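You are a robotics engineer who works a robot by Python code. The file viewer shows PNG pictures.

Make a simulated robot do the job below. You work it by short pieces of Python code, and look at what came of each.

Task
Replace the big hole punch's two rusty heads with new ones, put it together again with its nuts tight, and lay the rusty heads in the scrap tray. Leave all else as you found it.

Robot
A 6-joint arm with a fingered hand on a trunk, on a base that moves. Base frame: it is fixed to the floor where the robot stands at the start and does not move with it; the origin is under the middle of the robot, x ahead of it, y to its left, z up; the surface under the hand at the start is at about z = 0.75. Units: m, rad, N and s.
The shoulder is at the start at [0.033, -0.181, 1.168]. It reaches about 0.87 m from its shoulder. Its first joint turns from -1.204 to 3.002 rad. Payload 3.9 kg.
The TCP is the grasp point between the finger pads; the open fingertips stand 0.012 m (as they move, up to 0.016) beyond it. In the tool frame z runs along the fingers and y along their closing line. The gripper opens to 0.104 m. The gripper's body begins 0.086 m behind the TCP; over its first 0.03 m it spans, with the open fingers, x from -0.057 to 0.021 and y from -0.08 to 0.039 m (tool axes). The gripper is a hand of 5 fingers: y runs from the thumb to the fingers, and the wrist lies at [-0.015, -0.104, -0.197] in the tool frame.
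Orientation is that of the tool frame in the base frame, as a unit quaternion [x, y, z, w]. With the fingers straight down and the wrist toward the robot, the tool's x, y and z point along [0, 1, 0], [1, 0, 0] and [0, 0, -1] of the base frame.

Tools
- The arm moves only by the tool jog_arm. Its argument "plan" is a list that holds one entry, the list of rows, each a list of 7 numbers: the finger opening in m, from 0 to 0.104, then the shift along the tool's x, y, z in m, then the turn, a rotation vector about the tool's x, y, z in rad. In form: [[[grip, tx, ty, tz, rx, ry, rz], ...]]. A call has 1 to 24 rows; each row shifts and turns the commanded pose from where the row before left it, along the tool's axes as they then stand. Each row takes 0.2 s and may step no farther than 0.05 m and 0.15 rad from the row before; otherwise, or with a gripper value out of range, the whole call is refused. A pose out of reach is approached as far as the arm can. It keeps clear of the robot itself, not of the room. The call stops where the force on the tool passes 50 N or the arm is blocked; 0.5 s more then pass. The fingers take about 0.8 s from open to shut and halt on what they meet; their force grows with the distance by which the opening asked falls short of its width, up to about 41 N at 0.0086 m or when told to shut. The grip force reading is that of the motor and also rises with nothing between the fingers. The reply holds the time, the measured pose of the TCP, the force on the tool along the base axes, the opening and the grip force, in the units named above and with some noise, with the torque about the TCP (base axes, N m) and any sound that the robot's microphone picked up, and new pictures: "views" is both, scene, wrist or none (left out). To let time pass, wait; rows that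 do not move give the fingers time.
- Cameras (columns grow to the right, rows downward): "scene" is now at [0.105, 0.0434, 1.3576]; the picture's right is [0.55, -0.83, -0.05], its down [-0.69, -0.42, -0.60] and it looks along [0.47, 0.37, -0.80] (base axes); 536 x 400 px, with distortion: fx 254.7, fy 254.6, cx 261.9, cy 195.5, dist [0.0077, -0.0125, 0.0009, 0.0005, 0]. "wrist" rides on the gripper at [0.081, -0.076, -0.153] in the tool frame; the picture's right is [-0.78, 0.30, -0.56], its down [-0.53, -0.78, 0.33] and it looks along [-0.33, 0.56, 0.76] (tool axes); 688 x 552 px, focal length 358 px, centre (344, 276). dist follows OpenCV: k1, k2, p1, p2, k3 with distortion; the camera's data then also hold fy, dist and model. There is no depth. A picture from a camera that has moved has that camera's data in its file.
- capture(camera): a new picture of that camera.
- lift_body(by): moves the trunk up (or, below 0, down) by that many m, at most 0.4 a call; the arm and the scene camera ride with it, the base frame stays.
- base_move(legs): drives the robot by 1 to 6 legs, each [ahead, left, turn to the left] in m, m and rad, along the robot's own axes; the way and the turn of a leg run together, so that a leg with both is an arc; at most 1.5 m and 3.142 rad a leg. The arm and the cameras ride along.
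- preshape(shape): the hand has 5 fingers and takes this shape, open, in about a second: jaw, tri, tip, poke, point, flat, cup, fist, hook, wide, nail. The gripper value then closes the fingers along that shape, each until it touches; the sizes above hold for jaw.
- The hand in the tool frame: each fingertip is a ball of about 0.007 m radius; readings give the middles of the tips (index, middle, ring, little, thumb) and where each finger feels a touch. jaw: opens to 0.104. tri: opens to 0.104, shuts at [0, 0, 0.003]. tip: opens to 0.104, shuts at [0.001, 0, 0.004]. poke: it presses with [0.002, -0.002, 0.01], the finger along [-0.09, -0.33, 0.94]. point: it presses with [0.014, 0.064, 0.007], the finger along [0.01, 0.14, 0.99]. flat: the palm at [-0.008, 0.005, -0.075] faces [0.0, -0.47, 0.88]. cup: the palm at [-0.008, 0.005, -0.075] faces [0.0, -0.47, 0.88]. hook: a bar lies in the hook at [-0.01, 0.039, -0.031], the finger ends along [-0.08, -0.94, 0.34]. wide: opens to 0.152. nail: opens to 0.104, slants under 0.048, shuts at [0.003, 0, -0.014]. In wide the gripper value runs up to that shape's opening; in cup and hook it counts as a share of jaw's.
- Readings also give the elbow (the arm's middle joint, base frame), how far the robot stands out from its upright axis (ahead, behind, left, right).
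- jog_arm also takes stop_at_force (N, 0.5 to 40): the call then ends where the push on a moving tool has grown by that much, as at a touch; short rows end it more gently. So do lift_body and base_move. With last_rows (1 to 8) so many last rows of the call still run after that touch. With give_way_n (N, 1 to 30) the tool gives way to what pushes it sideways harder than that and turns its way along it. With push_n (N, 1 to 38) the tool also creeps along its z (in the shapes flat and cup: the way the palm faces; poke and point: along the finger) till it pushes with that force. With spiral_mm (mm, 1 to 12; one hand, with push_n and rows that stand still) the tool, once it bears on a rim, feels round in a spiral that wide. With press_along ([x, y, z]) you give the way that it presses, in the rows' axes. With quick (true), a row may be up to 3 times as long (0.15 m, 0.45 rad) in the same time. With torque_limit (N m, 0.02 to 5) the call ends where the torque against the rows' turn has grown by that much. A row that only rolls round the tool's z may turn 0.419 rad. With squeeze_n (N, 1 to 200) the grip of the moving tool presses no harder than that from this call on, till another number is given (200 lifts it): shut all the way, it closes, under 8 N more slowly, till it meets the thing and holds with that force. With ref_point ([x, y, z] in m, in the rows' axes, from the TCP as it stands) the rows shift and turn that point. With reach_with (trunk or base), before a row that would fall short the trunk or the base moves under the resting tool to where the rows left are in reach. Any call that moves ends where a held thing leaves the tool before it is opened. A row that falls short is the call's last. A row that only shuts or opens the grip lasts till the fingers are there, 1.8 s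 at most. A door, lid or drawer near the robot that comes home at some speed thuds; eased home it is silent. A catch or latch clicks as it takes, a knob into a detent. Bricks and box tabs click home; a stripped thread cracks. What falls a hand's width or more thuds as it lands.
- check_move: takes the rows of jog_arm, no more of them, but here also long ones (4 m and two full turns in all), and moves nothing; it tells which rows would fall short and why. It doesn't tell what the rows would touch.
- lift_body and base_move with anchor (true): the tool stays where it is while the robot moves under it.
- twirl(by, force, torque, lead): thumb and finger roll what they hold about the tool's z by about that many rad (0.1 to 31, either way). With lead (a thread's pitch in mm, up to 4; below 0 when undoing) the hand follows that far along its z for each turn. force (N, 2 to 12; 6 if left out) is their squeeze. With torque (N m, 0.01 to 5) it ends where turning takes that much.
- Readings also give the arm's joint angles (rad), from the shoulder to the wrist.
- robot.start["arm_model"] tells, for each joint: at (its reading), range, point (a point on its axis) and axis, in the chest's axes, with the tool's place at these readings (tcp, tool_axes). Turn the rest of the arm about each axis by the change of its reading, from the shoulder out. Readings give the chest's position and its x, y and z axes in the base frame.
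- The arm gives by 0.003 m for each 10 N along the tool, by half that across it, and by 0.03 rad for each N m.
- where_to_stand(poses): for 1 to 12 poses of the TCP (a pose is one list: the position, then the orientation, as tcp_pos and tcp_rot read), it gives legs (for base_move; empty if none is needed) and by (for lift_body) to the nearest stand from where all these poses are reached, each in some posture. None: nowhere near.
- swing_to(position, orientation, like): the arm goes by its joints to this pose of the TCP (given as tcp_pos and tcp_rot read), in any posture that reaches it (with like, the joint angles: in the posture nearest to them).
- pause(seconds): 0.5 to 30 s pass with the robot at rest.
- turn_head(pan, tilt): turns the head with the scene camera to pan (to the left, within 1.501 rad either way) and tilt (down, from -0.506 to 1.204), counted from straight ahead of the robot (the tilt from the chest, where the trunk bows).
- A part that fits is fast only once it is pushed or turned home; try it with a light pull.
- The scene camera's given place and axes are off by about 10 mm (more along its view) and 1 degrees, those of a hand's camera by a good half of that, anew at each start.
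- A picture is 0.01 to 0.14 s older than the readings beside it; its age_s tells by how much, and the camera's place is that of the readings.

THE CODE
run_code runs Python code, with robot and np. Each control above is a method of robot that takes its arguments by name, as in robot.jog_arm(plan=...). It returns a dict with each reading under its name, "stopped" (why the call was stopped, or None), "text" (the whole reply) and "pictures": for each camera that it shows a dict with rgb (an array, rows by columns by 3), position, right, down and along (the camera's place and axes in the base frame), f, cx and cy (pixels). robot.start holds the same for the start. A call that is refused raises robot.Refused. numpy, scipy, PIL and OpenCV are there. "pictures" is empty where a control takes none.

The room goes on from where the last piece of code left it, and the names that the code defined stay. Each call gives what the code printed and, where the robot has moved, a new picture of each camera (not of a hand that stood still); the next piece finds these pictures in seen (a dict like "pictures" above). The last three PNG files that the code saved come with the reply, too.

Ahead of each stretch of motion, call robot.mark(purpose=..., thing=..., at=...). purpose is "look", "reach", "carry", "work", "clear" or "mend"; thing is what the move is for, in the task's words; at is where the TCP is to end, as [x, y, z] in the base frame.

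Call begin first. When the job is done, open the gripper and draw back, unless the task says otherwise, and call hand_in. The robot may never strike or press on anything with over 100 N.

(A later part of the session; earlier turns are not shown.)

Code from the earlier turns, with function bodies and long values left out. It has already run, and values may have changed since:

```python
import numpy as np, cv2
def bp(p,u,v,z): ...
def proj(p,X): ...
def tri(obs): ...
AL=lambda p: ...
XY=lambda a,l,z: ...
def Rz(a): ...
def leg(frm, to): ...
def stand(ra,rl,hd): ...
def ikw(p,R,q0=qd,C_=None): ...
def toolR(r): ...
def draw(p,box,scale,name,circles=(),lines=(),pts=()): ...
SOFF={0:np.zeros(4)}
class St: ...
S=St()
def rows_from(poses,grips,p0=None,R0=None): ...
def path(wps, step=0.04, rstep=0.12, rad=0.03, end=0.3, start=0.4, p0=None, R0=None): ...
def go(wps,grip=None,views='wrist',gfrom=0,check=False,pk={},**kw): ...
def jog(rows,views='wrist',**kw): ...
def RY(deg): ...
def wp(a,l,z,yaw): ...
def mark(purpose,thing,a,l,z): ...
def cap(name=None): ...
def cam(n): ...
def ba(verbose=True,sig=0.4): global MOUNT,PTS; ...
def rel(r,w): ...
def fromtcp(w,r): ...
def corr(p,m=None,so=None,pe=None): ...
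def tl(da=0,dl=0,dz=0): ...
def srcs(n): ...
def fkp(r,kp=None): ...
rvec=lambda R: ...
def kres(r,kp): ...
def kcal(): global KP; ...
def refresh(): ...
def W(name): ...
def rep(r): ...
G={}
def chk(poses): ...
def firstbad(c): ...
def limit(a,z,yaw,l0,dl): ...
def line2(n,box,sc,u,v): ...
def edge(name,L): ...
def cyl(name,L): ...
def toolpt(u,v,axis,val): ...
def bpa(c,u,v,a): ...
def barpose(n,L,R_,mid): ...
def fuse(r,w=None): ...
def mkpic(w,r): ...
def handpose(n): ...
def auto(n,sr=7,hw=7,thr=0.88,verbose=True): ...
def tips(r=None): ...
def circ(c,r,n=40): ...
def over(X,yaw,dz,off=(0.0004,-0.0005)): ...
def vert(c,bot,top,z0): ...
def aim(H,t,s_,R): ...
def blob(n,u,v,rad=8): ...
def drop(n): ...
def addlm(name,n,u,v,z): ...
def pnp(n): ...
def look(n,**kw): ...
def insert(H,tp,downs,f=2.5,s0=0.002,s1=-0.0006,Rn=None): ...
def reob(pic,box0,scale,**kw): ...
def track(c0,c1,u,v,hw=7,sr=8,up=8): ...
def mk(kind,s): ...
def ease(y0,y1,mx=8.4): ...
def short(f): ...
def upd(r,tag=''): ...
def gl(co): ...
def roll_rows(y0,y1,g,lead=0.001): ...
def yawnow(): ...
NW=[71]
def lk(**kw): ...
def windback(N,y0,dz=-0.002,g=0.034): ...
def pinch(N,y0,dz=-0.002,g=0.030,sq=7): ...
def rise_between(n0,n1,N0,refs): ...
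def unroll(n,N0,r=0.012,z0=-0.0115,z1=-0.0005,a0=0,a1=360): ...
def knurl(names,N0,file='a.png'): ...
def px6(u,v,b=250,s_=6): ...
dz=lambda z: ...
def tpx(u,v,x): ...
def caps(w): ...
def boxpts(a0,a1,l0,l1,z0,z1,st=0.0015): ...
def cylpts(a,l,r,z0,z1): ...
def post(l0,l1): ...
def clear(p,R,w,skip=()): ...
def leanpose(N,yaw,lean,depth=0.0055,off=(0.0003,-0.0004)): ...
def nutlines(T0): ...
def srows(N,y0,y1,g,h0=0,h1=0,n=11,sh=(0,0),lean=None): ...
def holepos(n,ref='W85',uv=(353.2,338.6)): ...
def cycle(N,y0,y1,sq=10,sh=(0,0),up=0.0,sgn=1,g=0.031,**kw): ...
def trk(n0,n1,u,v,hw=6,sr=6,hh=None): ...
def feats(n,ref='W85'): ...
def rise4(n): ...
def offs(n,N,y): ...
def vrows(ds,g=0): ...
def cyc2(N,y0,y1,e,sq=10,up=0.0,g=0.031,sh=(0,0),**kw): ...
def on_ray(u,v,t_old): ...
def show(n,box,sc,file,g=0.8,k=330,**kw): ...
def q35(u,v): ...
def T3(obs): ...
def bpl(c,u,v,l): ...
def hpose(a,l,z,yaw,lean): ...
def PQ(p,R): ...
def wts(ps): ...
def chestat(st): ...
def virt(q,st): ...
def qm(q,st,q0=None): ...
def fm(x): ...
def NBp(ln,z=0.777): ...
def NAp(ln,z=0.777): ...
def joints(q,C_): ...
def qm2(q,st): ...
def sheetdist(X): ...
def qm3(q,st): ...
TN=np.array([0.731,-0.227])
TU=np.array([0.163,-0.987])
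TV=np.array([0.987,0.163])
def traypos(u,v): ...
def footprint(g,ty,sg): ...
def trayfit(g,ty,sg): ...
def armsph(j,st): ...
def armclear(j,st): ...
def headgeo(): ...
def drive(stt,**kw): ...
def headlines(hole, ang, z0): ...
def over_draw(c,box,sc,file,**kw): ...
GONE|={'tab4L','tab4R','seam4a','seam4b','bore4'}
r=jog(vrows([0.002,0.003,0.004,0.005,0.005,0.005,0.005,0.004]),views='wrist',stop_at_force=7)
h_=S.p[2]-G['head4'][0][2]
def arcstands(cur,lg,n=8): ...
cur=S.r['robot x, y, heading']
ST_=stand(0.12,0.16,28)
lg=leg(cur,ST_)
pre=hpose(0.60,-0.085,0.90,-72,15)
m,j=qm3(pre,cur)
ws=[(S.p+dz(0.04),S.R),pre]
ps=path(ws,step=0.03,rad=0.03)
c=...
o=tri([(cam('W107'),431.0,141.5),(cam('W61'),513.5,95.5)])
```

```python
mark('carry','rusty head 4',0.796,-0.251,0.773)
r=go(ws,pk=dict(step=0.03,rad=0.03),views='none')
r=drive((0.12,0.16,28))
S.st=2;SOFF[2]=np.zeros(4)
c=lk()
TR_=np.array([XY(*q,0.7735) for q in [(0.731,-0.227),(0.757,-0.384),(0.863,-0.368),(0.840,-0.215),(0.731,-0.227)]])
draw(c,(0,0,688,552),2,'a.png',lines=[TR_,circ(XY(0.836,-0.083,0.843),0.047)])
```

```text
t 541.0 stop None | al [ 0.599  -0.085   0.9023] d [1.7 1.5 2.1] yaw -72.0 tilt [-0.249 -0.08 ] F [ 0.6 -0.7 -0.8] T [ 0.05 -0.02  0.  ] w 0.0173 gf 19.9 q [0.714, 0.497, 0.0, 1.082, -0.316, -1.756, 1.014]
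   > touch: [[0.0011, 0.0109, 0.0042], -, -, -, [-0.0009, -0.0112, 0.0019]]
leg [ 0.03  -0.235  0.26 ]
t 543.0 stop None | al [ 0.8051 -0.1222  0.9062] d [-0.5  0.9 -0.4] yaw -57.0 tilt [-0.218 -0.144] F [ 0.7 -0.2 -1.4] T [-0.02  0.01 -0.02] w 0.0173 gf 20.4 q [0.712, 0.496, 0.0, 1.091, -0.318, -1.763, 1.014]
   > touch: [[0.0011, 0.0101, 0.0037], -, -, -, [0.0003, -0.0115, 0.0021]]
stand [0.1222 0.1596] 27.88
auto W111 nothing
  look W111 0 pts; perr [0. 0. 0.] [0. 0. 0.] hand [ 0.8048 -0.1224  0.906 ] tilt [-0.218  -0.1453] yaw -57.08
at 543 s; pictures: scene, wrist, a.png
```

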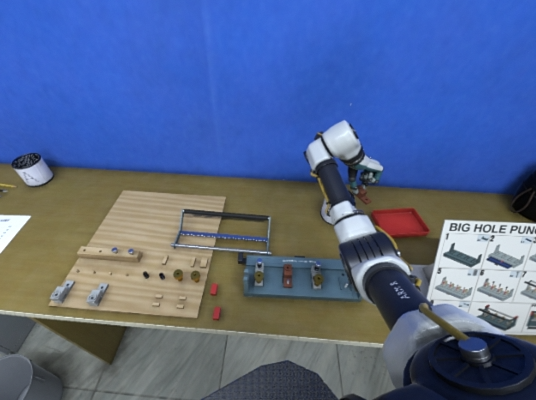

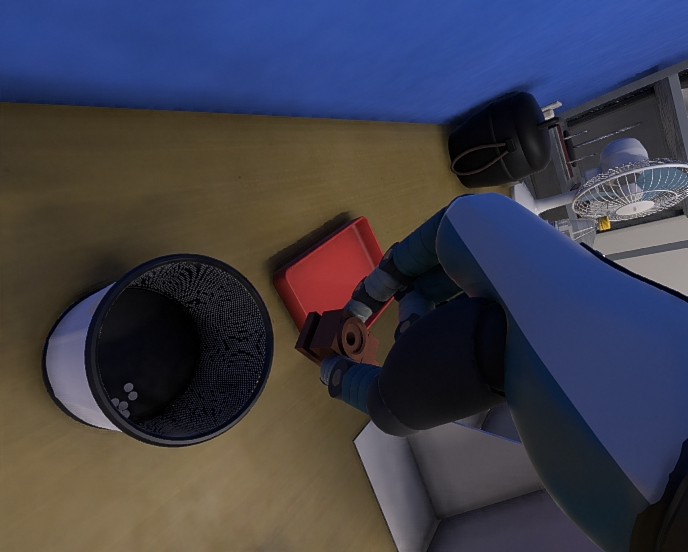

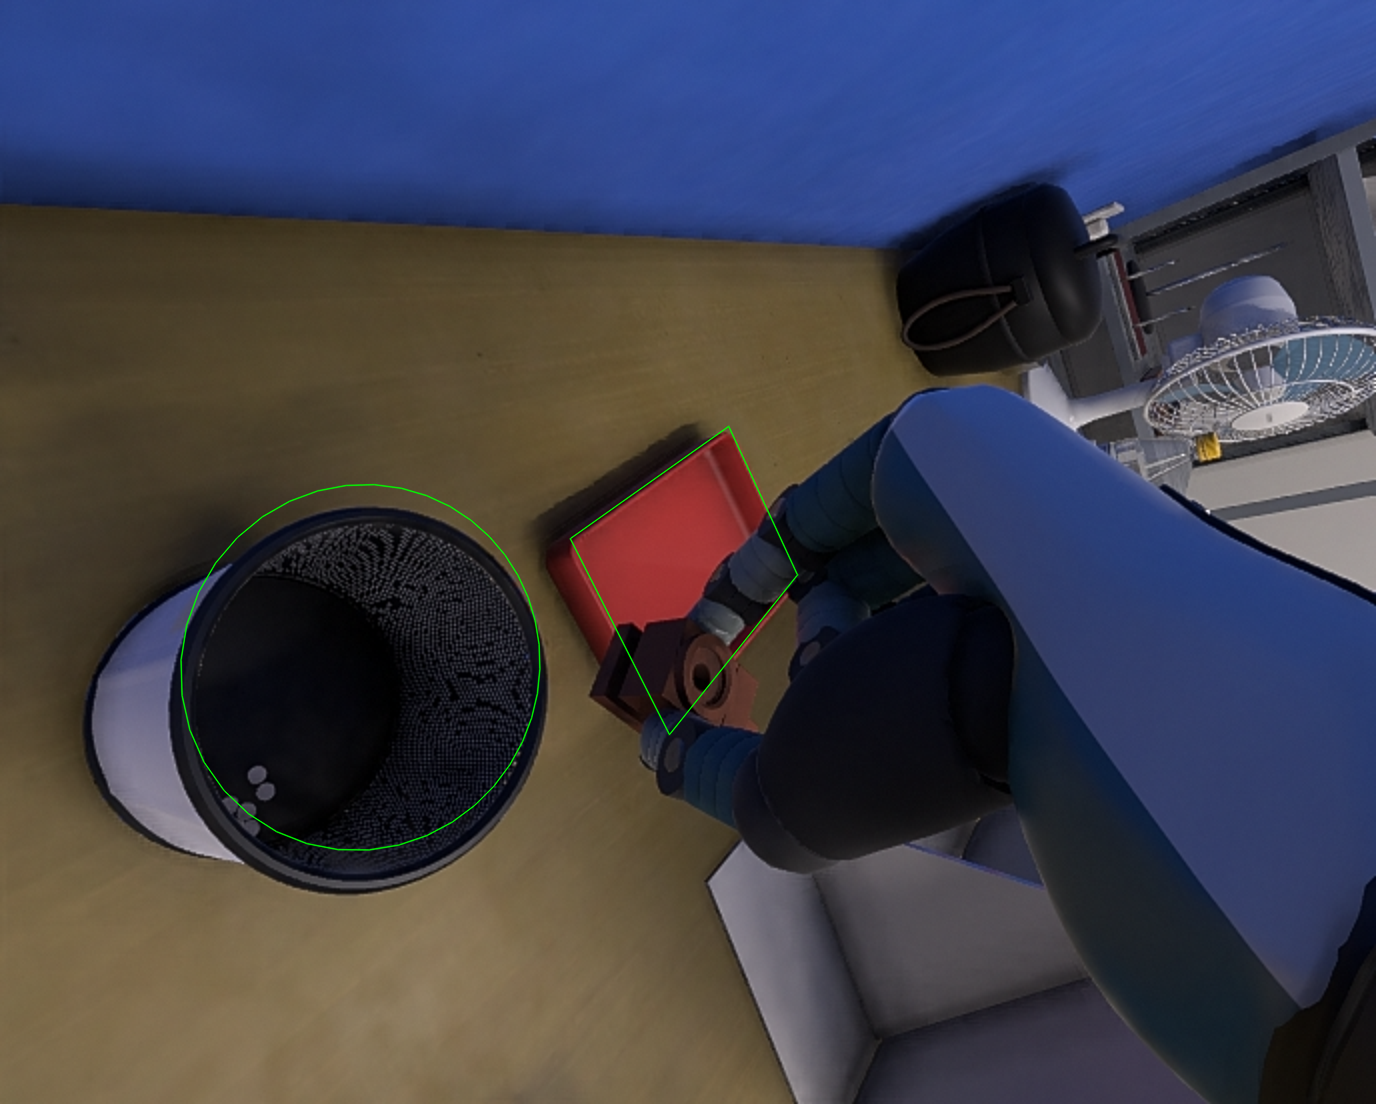

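```python
cur=S.r['robot x, y, heading']
g4=traypos(0.038,0.062);print(g4,trayfit(g4,-58,-1))
hv=hpose(g4[0],g4[1],0.80,-58,15);fin=hpose(g4[0],g4[1],0.768,-58,15)
ws=[hpose(g4[0],g4[1]+0.005,0.87,-58,15),hv]
ps=path(ws,step=0.03,rad=0.04)
print(firstbad(chk(ps+[fin])),[fm(armclear(qm3(q,cur)[1],cur)*100) for q in ps+[fin]],[fm(qm3(q,cur)[0]) for q in ps+[fin]])
print('camera',AL(fin[0]+fin[1]@np.array([0.081,-0.076,-0.153])))
r=go(ws,pk=dict(step=0.03,rad=0.04))
c=lk()
def headin(G0,hole,ang,z0):
    # lines of a held head, given the hand pose G0 at which it lay at hole/ang/z0
    return [np.array([S.p+S.R@(G0[1].T@(x-G0[0])) for x in L]) for L in headlines(hole,ang,z0)]
hl=headin(G['head4'],(0.548,-0.0607),0,0.775)
shadow=[np.c_[L[:,:2],np.full(len(L),0.753)] for L in hl[:2]]
over_draw(c,(150,150,500,500),3,'a.png',lines=[TR_]+shadow)
```

```text
[ 0.7984 -0.2544] 0.009019635914613487
None ['15.51', '13.77', '11.69', ' 9.75', ' 8.12', ' 7.40', ' 7.71', ' 8.06', ' 8.27', ' 9.46'] [' 0.27', ' 0.30', ' 0.34', ' 0.39', ' 0.45', ' 0.53', ' 0.44', ' 0.37', ' 0.33', ' 0.13']
camera [ 0.8587 -0.1271  0.8977]
t 545.4 stop None | al [ 0.8003 -0.2554  0.8002] d [ 1.1  1.9 -0.3] yaw -58.2 tilt [-0.219 -0.136] F [ 0.6 -0.2 -1.8] T [-0.01  0.   -0.04] w 0.0173 gf 20.2 q [0.628, 0.649, 0.0, 0.717, -0.166, -1.328, 1.079]
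   > touch: [[0.0008, 0.0107, 0.0036], -, -, -, [0.0002, -0.0113, 0.0019]]
auto W112 nothing
  look W112 0 pts; perr [0. 0. 0.] [0. 0. 0.] hand [ 0.8008 -0.2543  0.8001] tilt [-0.2186 -0.1353] yaw -58.12
at 545 s; pictures: scene, wrist, a.png
```

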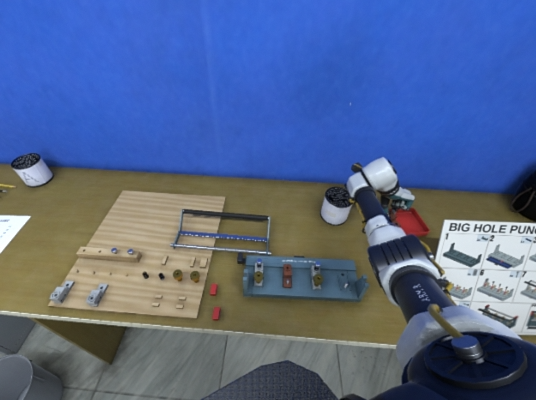

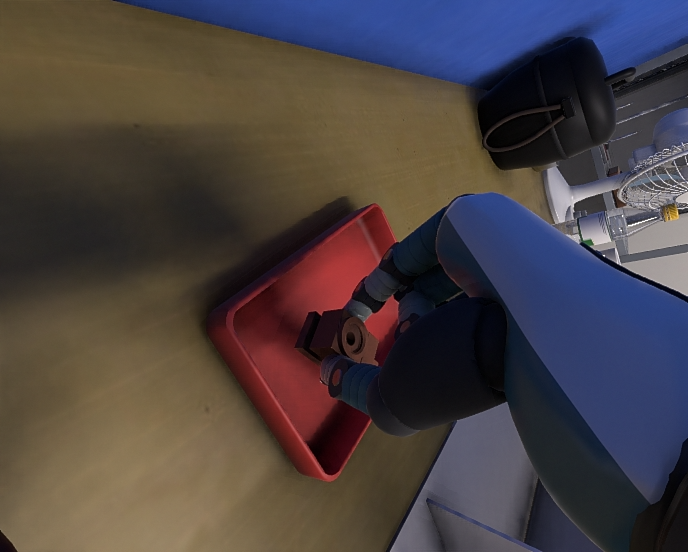

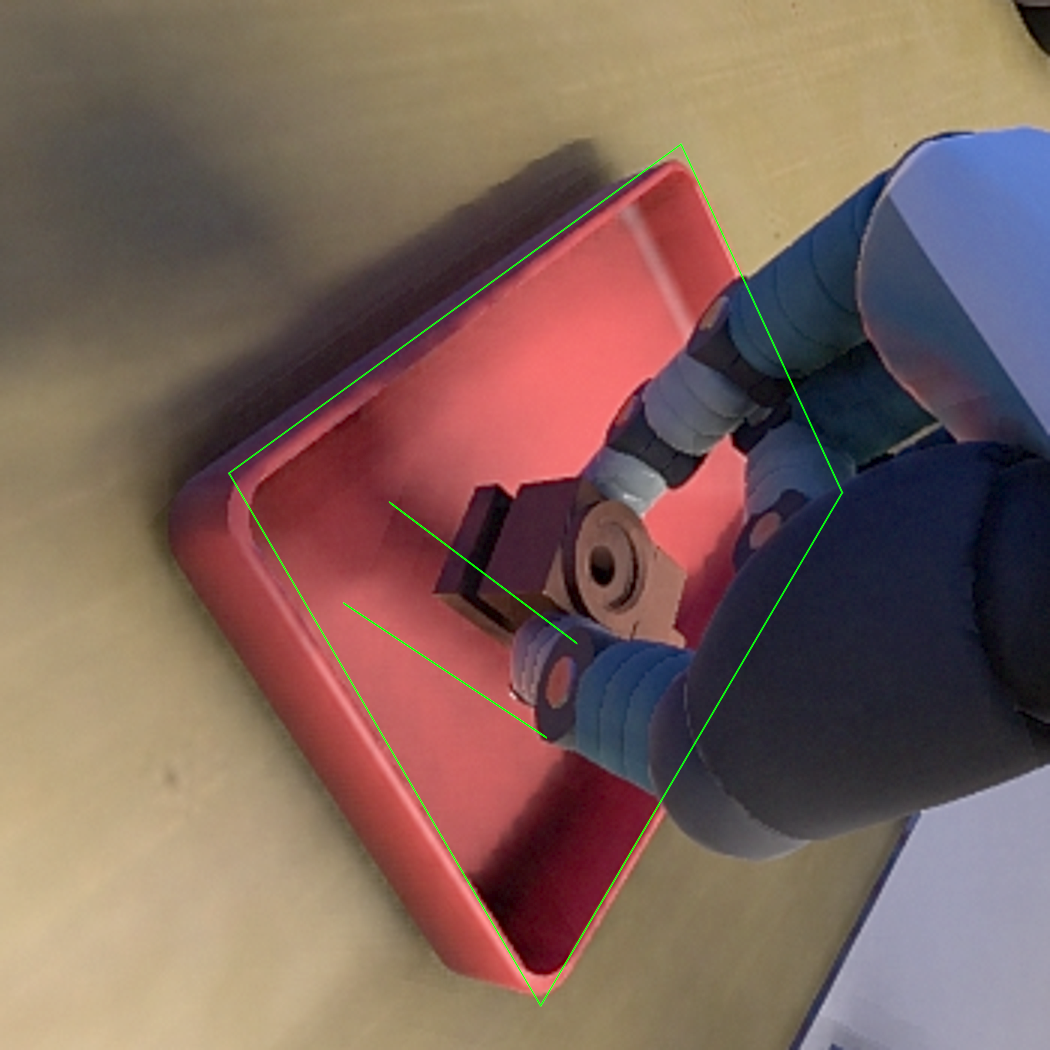

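```python
r=jog(vrows([-0.005]*4+[-0.003]*4),views='wrist',stop_at_force=3)
c=lk()
hl=headin(G['head4'],(0.548,-0.0607),0,0.775);print('underside z',[round(L[0,2],4) for L in hl[:2]],[round(L[5,2],4) for L in hl[:2]])
over_draw(c,(150,150,500,500),3,'a.png',lines=[TR_])
```

```text
t 547.3 stop stopped in row 7: the force on the tool changed by as much as was asked; the commanded pose now lies on the row's line, as far along as the tool got | al [ 0.801  -0.2557  0.7765] d [ 0.8 -0.2 -0.1] yaw -58.2 tilt [-0.22  -0.136] F [-1.  -0.   1.3] T [-0.03  0.01 -0.02] w 0.0176 gf 20.0 q [0.681, 0.62, 0.0, 0.565, -0.216, -1.223, 1.105]
   > touch: [[0.0048, 0.01, 0.004], -, -, -, [-0.0002, -0.0115, 0.0017]]
   > stopped in row 7: the force on the tool changed by as much as was asked; the commanded pose now lies on the row's line, as far along as the tool got
auto W113 nothing
  look W113 0 pts; perr [0. 0. 0.] [0. 0. 0.] hand [ 0.8016 -0.2554  0.7764] tilt [-0.2192 -0.137 ] yaw -58.20
underside z [np.float64(0.7554), np.float64(0.7554)] [np.float64(0.7555), np.float64(0.7555)]
at 547 s; pictures: scene, wrist, a.png
```

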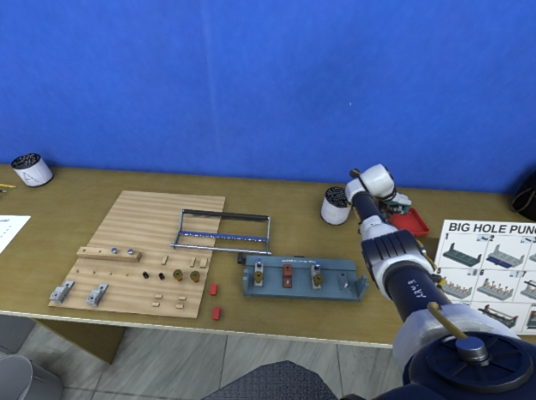

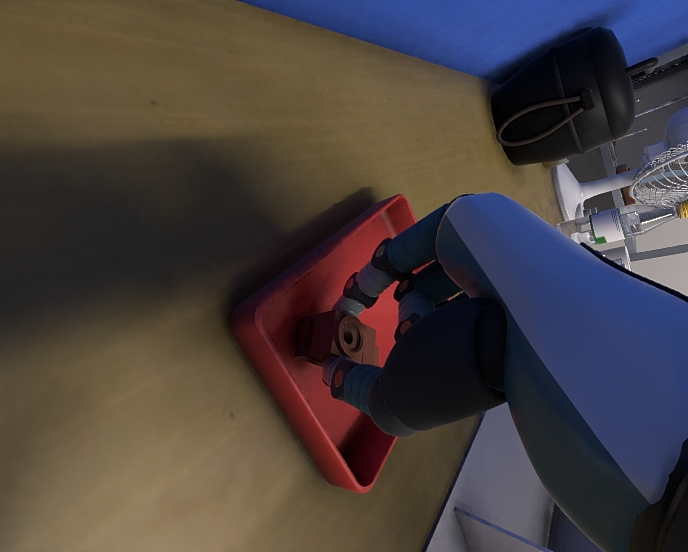

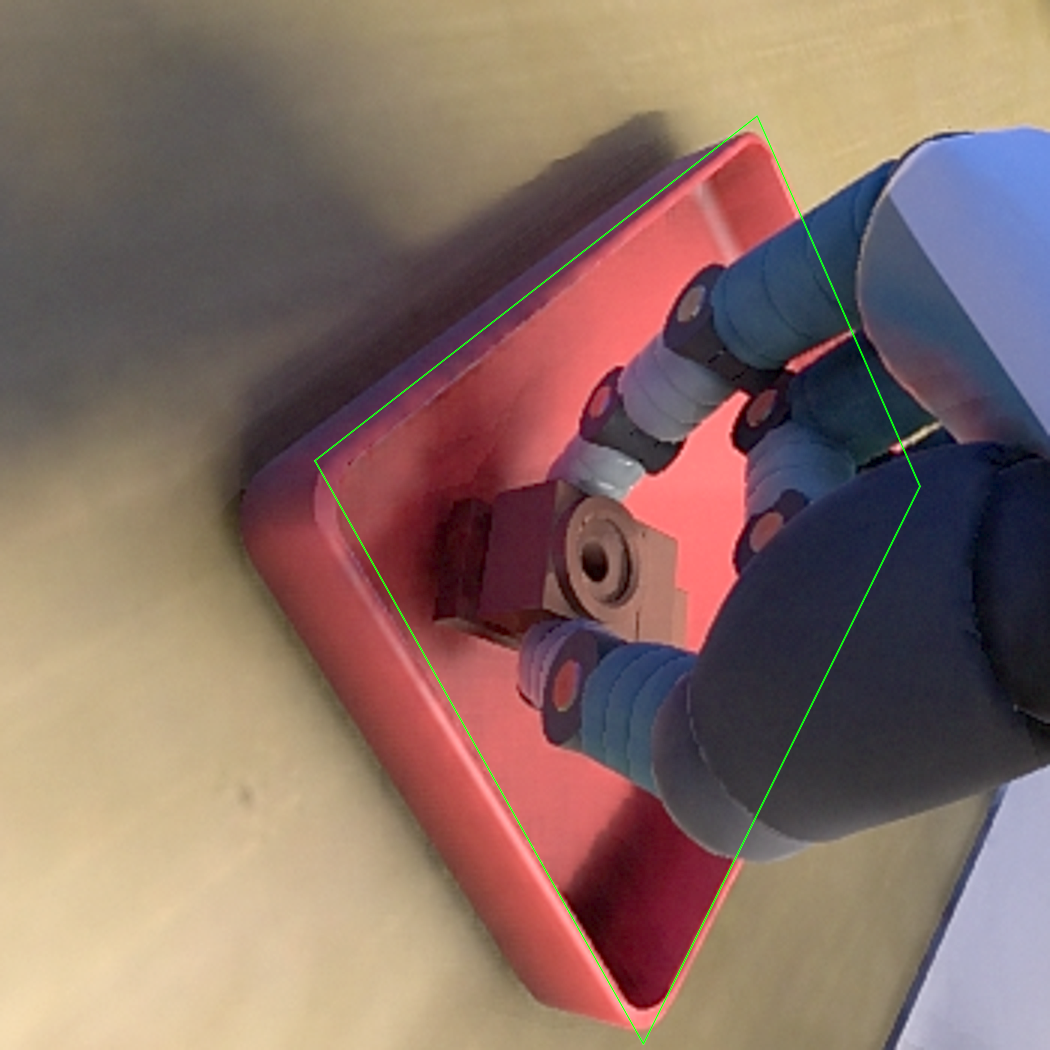

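```python
hv=hpose(0.574,0.099,0.823,90,0)
ws=[(S.p+dz(0.055),S.R),hpose(0.735,-0.165,0.875,-45,11),hpose(0.63,0.03,0.875,15,4),hpose(0.578,0.099,0.855,80,0),hv]
ps=path(ws,step=0.04,rstep=0.145,rad=0.035)
cur=S.r['robot x, y, heading']
j=np.array(S.r['joint angles']);o=[]
for q in ps:
    j,e=ikw(q[0],q[1],j,C_=chestat(cur));o.append((round(j[1],2),round(j[4],2),round(armclear(j,cur)*100,1),clear(*q,0.036)[0]))
print(len(ps),[tuple(map(float,x)) for x in o]);print(firstbad(chk(ps[:24])))
```

```text
23 [(0.63, -0.21, 8.8, 228.5), (0.66, -0.15, 7.9, 231.1), (0.7, -0.04, 7.0, 206.5), (0.74, 0.04, 7.2, 178.3), (0.76, 0.08, 8.3, 152.7), (0.78, 0.13, 9.1, 132.6), (0.8, 0.17, 10.1, 113.1), (0.8, 0.19, 11.2, 97.2), (0.79, 0.21, 12.3, 86.3), (0.77, 0.22, 13.4, 78.8), (0.73, 0.23, 14.6, 58.3), (0.7, 0.25, 15.5, 44.3), (0.72, 0.32, 15.8, 38.1), (0.76, 0.41, 15.7, 35.1), (0.81, 0.51, 15.5, 33.3), (0.86, 0.62, 15.2, 32.4), (0.89, 0.74, 14.9, 32.8), (0.9, 0.86, 14.5, 34.5), (0.9, 0.98, 14.1, 36.4), (0.88, 1.1, 13.5, 38.1), (0.8, 1.15, 13.5, 40.9), (0.75, 1.17, 13.5, 34.3), (0.72, 1.18, 13.5, 30.5)]
None
at 547 s; pictures: scene, wrist
```

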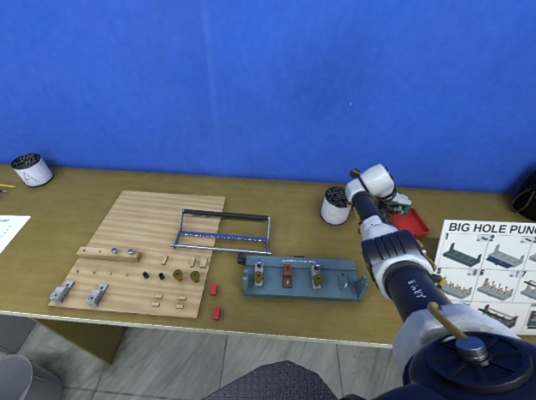

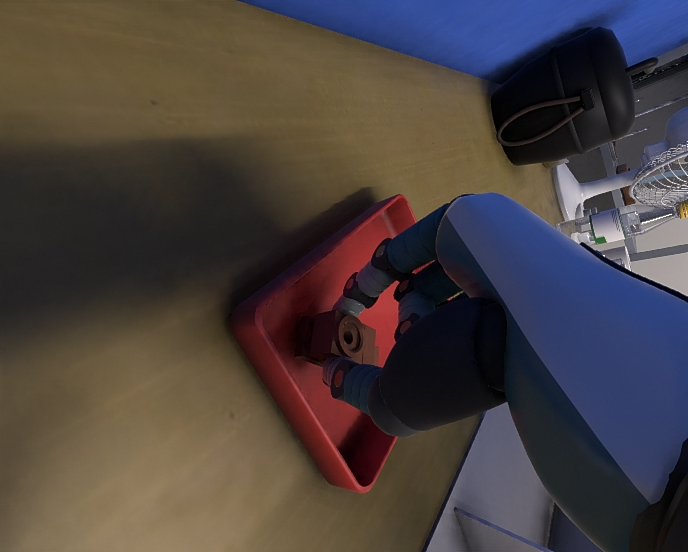

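```python
mark('clear','rusty head 4',0.80,-0.255,0.83)
r=jog([[0.037,0,0,0,0,0,0]],views='wrist')
c=lk();over_draw(c,(150,150,500,500),3,'b.png',lines=[TR_]);WT4='W%d'%(NW[0]-1)
mark('reach','rusty head 2',0.574,0.099,0.796)
ws[0]=(S.p+dz(0.055),S.R)
r=go(ws,grip=0.036,pk=dict(step=0.04,rstep=0.145,rad=0.035))
c=lk()
over_draw(c,(220,250,420,430),6,'a.png',lines=headlines((0.5476,0.099),0,0.775))
```

```text
t 549.4 stop None | al [ 0.8008 -0.2544  0.7767] d [-0.3  0.  -0.5] yaw -58.1 tilt [-0.217 -0.135] F [ 0.4 -0.1  0.3] T [0.   0.01 0.01] w 0.0376 gf 0.0 q [0.668, 0.621, 0.0, 0.588, -0.208, -1.232, 1.105]
   > mean force: [0.0, -0.18, 0.39]
auto W114 nothing
  look W114 0 pts; perr [0. 0. 0.] [0. 0. 0.] hand [ 0.8009 -0.2544  0.7763] tilt [-0.2174 -0.1361] yaw -58.07
t 554.9 stop None | al [0.572  0.1002 0.8271] d [ 0.7 -1.   0.8] yaw 90.3 tilt [-0.006  0.005] F [ 0.2 -1.1  0.3] T [-0.02  0.   -0.02] w 0.034 gf 0.0 q [-0.07, 0.738, 0.0, 2.122, 1.187, -1.363, -0.686]
  look W115 4 pts; perr [ 0.2  0.3 -0.8] [ 0.5 -0.3 -0. ] hand [0.5727 0.0996 0.8267] tilt [-0.0048  0.005 ] yaw 90.18
at 555 s; pictures: scene, wrist, b.png, a.png
```

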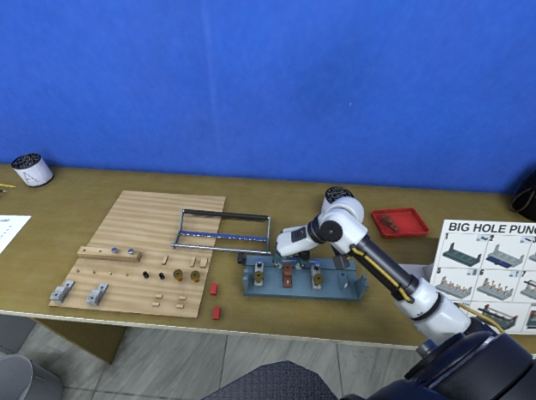

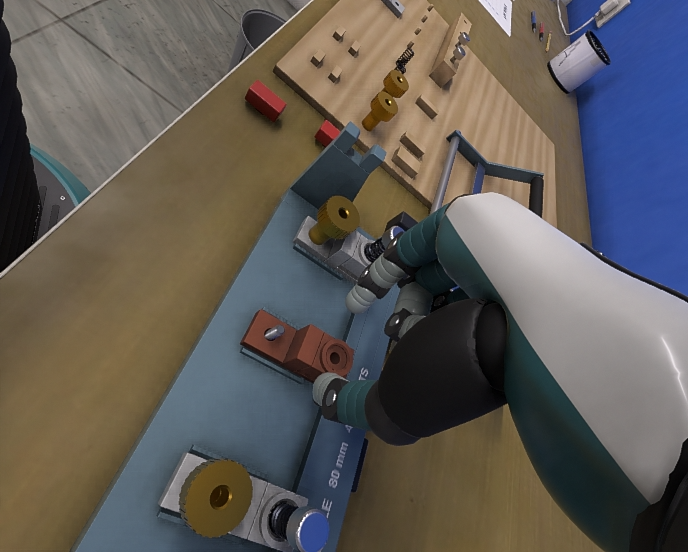

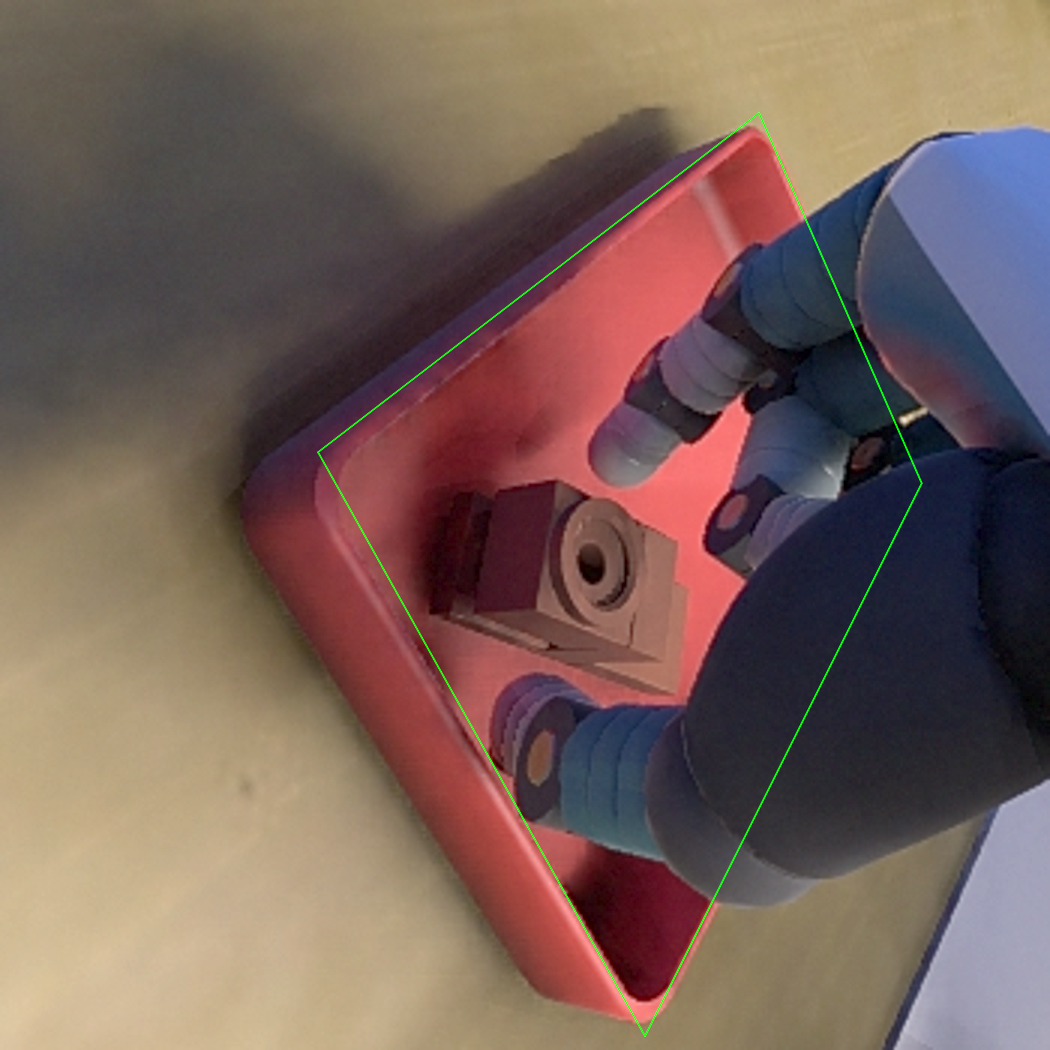

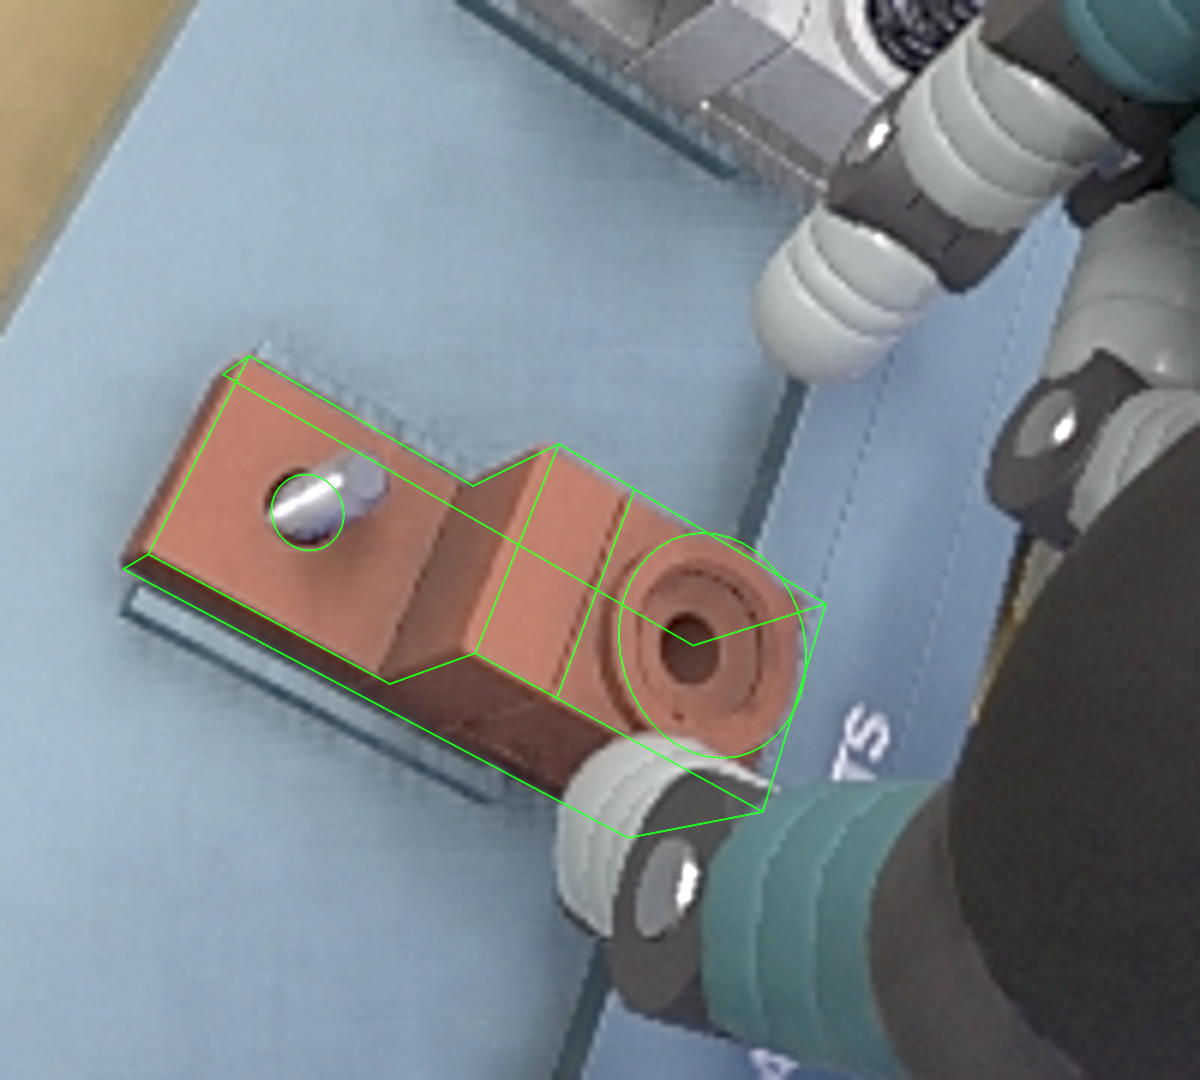

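```python
tg=hpose(0.5735,0.0992,0.7935,90,0)
ps=[(tg[0]+dz(0.02),tg[1]),(tg[0]+dz(0.010),tg[1]),(tg[0]+dz(0.003),tg[1]),tg]
r=jog(rows_from(ps,[0.035]*4),views='wrist',stop_at_force=3)
if not r['stopped']:
    r=jog([[0,0,0,0,0,0,0]],views='wrist',squeeze_n=11);print(r['fingertips'])
    c=lk();G['head2']=(S.p.copy(),S.R.copy())
    over_draw(c,(220,250,420,430),6,'a.png',lines=headlines((0.5476,0.099),0,0.775))
    GONE|={'tab2L','tab2R','seam2a','seam2b','bore2'}
    mark('carry','rusty head 2',0.777,-0.301,0.775)
    r=jog(vrows([0.002,0.003,0.004,0.005,0.005,0.005,0.005,0.004]),views='wrist',stop_at_force=7)
    c=lk();print(r['fingertips'])
    over_draw(c,(220,250,420,430),6,'b.png',lines=headin(G['head2'],(0.5476,0.099),0,0.775))
```

```text
t 556.6 stop None | al [0.5734 0.0992 0.7976] d [ 1.6 -1.3 -1.3] yaw 89.8 tilt [ 0.002 -0.002] F [-0.   0.4  0.1] T [ 0.05 -0.03  0.03] w 0.0333 gf 0.0 q [-0.077, 0.654, 0.0, 2.059, 1.114, -1.368, -0.761]
t 558.1 stop None | al [0.5737 0.0993 0.7973] d [ 1.3 -1.3 -1.2] yaw 89.7 tilt [ 0.003 -0.003] F [0.3 0.8 0.3] T [0. 0. 0.] w 0.0162 gf 10.9 q [-0.077, 0.653, 0.0, 2.059, 1.112, -1.368, -0.761]
   > mean force: [0.14, 0.27, 0.11]
   > touch: [[0.0002, 0.0104, 0.0043], -, -, -, [-0.0001, -0.0114, 0.0031]]
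[[0.0, 0.0162, 0.004], [-0.0078, -0.0026, -0.053], [-0.0244, -0.0073, -0.0604], [-0.0352, -0.0081, -0.067], [-0.0001, -0.016, 0.0032]]
  look W116 2 pts; perr [0. 0. 0.] [0. 0. 0.] hand [0.5741 0.0986 0.797 ] tilt [ 0.0034 -0.0035] yaw 89.70
t 560.2 stop None | al [0.5741 0.0979 0.8304] d [0.8 1.2 0.4] yaw 89.8 tilt [ 0.004 -0.005] F [-0.6 -0.5 -1.5] T [-0.04 -0.02  0.  ] w 0.016 gf 11.2 q [-0.072, 0.749, 0.0, 2.133, 1.176, -1.36, -0.67]
   > touch: [[0.0013, 0.0109, 0.0045], -, -, -, [0.0014, -0.0112, 0.0033]]
  look W117 4 pts; perr [-0.1  0.1 -0.4] [ 1.3 -0.3  0.2] hand [0.5743 0.0982 0.8302] tilt [ 0.0038 -0.0037] yaw 89.72
[[0.0006, 0.0165, 0.0039], [-0.0079, -0.0015, -0.0585], [-0.0251, -0.005, -0.0648], [-0.0367, -0.0052, -0.07], [-0.0001, -0.016, 0.0032]]
at 560 s; pictures: scene, wrist, a.png, b.png
```

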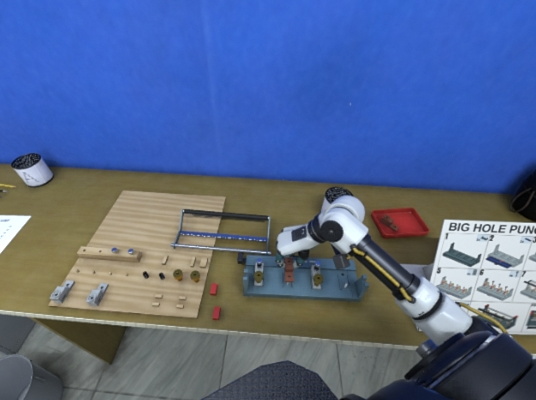

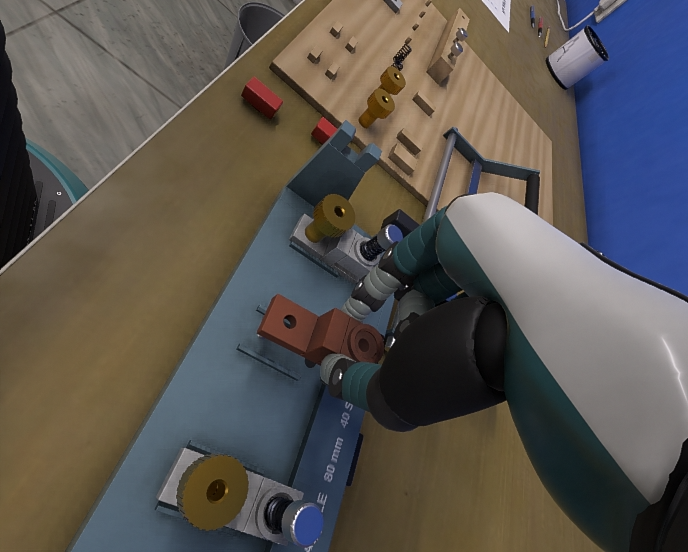

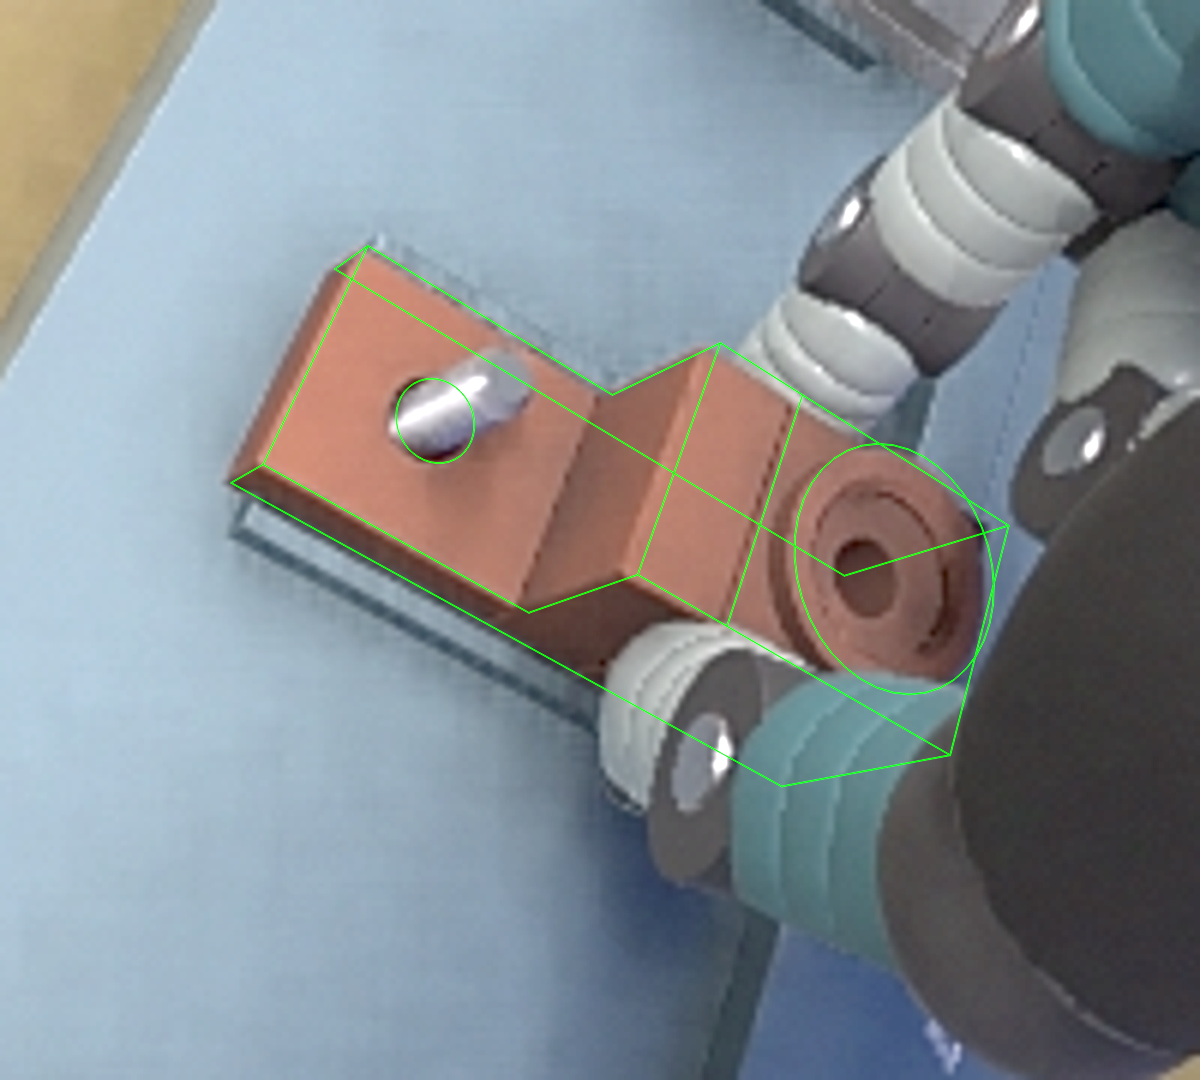

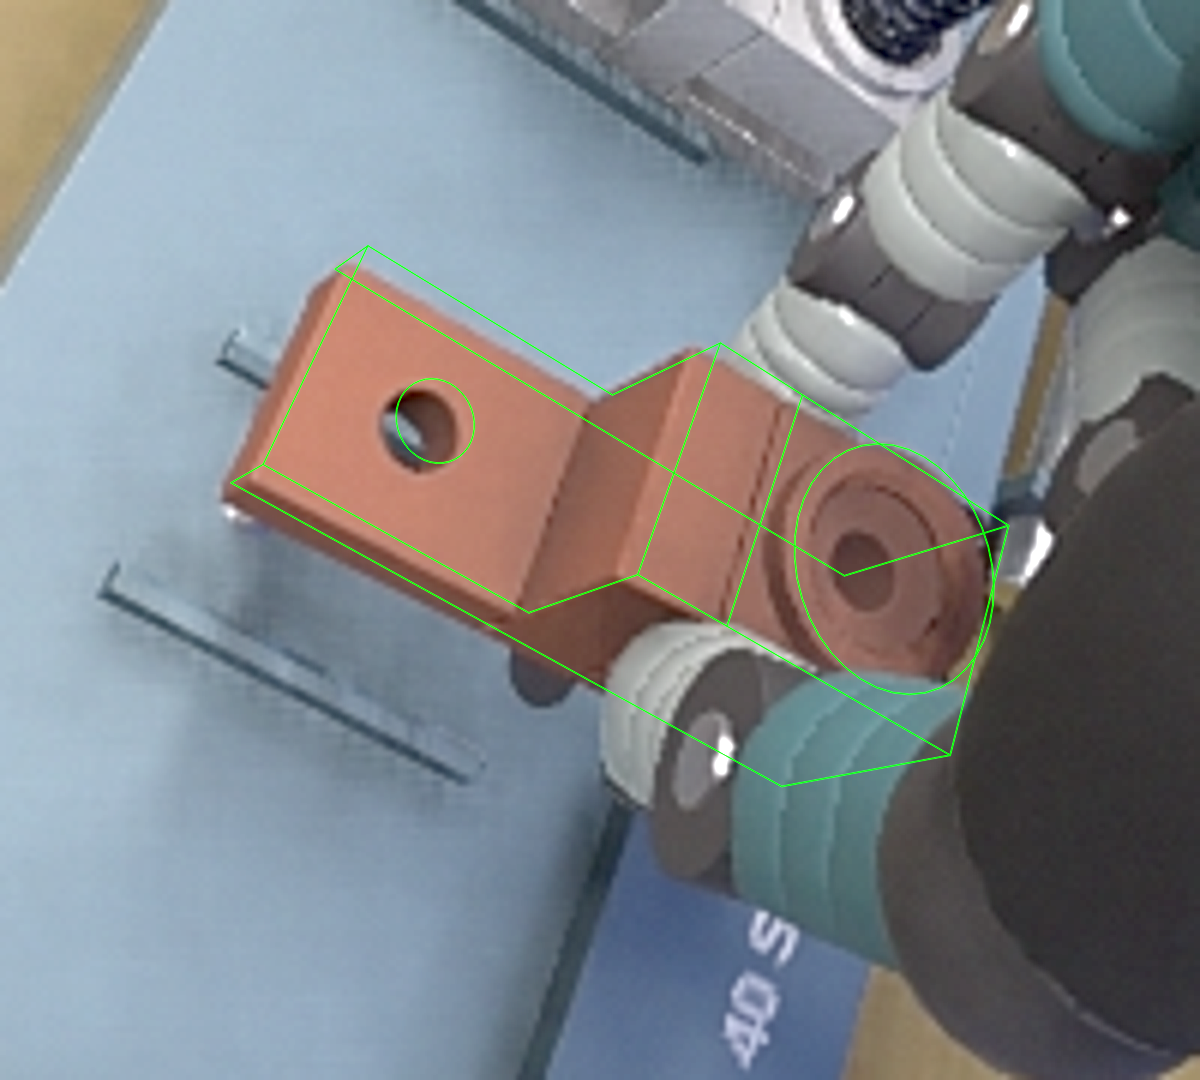

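```python
c=cam(WT4)
def uvT(X): 
    q=AL(X)[:2]-TN;return np.round([q@TU,q@TV],4)
for nm,(u,v,z) in dict(bore=(592,566,0.780),t1=(675,692,0.762),t2=(688,592,0.762),e1=(538,610,0.78),e2=(558,481,0.78)).items():
    X=bp(c,u/3+150,v/3+150,z);print(nm,np.round(AL(X),4),uvT(X))
cur=S.r['robot x, y, heading']
for u,v,ty,ln in [(0.09,0.033,-60,0),(0.095,0.036,-70,0),(0.10,0.036,-80,0),(0.09,0.04,-50,10),(0.095,0.04,-55,10),(0.09,0.06,-50,10),(0.085,0.06,-65,0),(0.095,0.04,-65,8),(0.10,0.04,-70,5)]:
    g=traypos(u,v);rs=[qm3(hpose(g[0],g[1],z_,ty,ln),cur) for z_ in (0.773,0.81)]
    F_,f2=footprint(g,ty,1)
    print(u,v,np.round(g,3),ty,ln,'fit',fm(trayfit(g,ty,1)*1000),'m',fm(min(x[0] for x in rs)),'cl',fm(min(armclear(x[1],cur) for x in rs)*100),[np.round([(x-TN)@TU,(x-TN)@TV],3).tolist() for x in np.vstack([F_,f2])])
```

```text
bore [ 0.8032 -0.2499  0.78  ] [0.0344 0.0675]
t1 [ 0.7625 -0.2765  0.762 ] [0.054 0.023]
t2 [ 0.7765 -0.2915  0.762 ] [0.071  0.0344]
e1 [ 0.8034 -0.2354  0.78  ] [0.0201 0.07  ]
e2 [ 0.8185 -0.2501  0.78  ] [0.037  0.0826]
0.09 0.033 [ 0.778 -0.31 ] -60 0 fit  6.36 m  0.59 cl -0.55 [[0.084, 0.08], [0.064, 0.072], [0.086, 0.011], [0.107, 0.019], [0.114, 0.042], [0.066, 0.024]]
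0.095 0.036 [ 0.782 -0.315] -70 0 fit 10.32 m  0.43 cl  1.06 [[0.097, 0.083], [0.076, 0.079], [0.088, 0.015], [0.109, 0.019], [0.121, 0.041], [0.07, 0.031]]
0.1 0.036 [ 0.783 -0.32 ] -80 0 fit 11.90 m  0.22 cl  2.64 [[0.111, 0.082], [0.089, 0.082], [0.089, 0.017], [0.111, 0.017], [0.126, 0.036], [0.074, 0.036]]
0.09 0.04 [ 0.785 -0.309] -50 10 fit 13.07 m  0.44 cl  1.48 [[0.076, 0.085], [0.057, 0.074], [0.09, 0.018], [0.109, 0.029], [0.112, 0.053], [0.068, 0.027]]
0.095 0.04 [ 0.786 -0.314] -55 10 fit 13.13 m  0.33 cl  2.12 [[0.085, 0.086], [0.065, 0.077], [0.093, 0.018], [0.113, 0.028], [0.119, 0.051], [0.072, 0.029]]
0.09 0.06 [ 0.805 -0.306] -50 10 fit -0.25 m  0.21 cl  3.32 [[0.076, 0.105], [0.057, 0.094], [0.09, 0.038], [0.109, 0.049], [0.112, 0.073], [0.068, 0.047]]
0.085 0.06 [ 0.804 -0.301] -65 0 fit -2.32 m  0.31 cl  2.72 [[0.083, 0.107], [0.062, 0.101], [0.08, 0.039], [0.101, 0.045], [0.11, 0.067], [0.06, 0.053]]
0.095 0.04 [ 0.786 -0.314] -65 8 fit 13.76 m  0.19 cl  3.28 [[0.093, 0.087], [0.072, 0.081], [0.09, 0.019], [0.111, 0.025], [0.12, 0.047], [0.07, 0.033]]
0.1 0.04 [ 0.787 -0.319] -70 5 fit 14.32 m  0.16 cl  2.93 [[0.102, 0.087], [0.081, 0.083], [0.093, 0.019], [0.114, 0.023], [0.126, 0.045], [0.075, 0.035]]
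at 560 s; pictures: none, as the robot has not moved
```

```python
g2=traypos(0.094,0.041)
hv=hpose(g2[0],g2[1],0.808,-64,7);fin=hpose(g2[0],g2[1],0.771,-64,7)
ws=[hpose(0.578,0.099,0.865,82,0),hpose(0.63,0.03,0.88,15,3),hpose(0.735,-0.175,0.875,-55,8),hpose(g2[0]-0.003,g2[1]+0.012,0.84,-64,7),hv]
ps=path(ws,step=0.04,rstep=0.145,rad=0.03)
j=np.array(S.r['joint angles']);o=[]
for q in ps+[fin]:
    j,e=ikw(q[0],q[1],j,C_=chestat(cur));o.append((round(j[3],2),round(armclear(j,cur)*100,1)))
print(len(ps),[tuple(map(float,x)) for x in o]);bad=firstbad(chk(ps[1:24]+[fin]));print(bad)
if bad is None and len(ps)<=24 and min(x[1] for x in o)>2.3:
    r=go(ws,pk=dict(step=0.04,rstep=0.145,rad=0.03))
    c=lk()
    hl=headin(G['head2'],(0.5476,0.099),0,0.775)
    shadow=[np.c_[L[:,:2],np.full(len(L),0.754)] for L in hl[:2]]
    over_draw(c,(150,150,500,500),3,'a.png',lines=[TR_]+shadow)
```

```text
24 [(2.16, 13.4), (2.21, 13.1), (2.25, 13.7), (2.28, 14.2), (2.29, 14.6), (2.31, 14.9), (2.31, 15.2), (2.31, 15.4), (2.3, 15.5), (2.28, 15.5), (2.24, 15.0), (2.2, 14.1), (2.14, 13.2), (2.07, 12.2), (1.99, 11.2), (1.9, 10.2), (1.78, 9.2), (1.66, 8.3), (1.53, 7.0), (1.39, 5.5), (1.21, 3.8), (1.0, 2.7), (0.86, 2.7), (0.79, 2.9), (0.59, 4.3)]
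None
t 566.2 stop None | al [ 0.7885 -0.3137  0.8112] d [-0.7  2.   0.6] yaw -63.9 tilt [-0.11  -0.054] F [-0.6 -0.5 -1. ] T [-0.01  0.   -0.03] w 0.0166 gf 10.8 q [0.466, 0.799, 0.0, 0.85, 0.063, -1.3, 1.199]
   > touch: [[-0.0005, 0.0115, 0.004], -, -, -, [0.0011, -0.0108, 0.0026]]
auto W118 nothing
  look W118 0 pts; perr [0. 0. 0.] [0. 0. 0.] hand [ 0.7885 -0.3128  0.8116] tilt [-0.1109 -0.0553] yaw -63.90
at 566 s; pictures: scene, wrist, a.png
```

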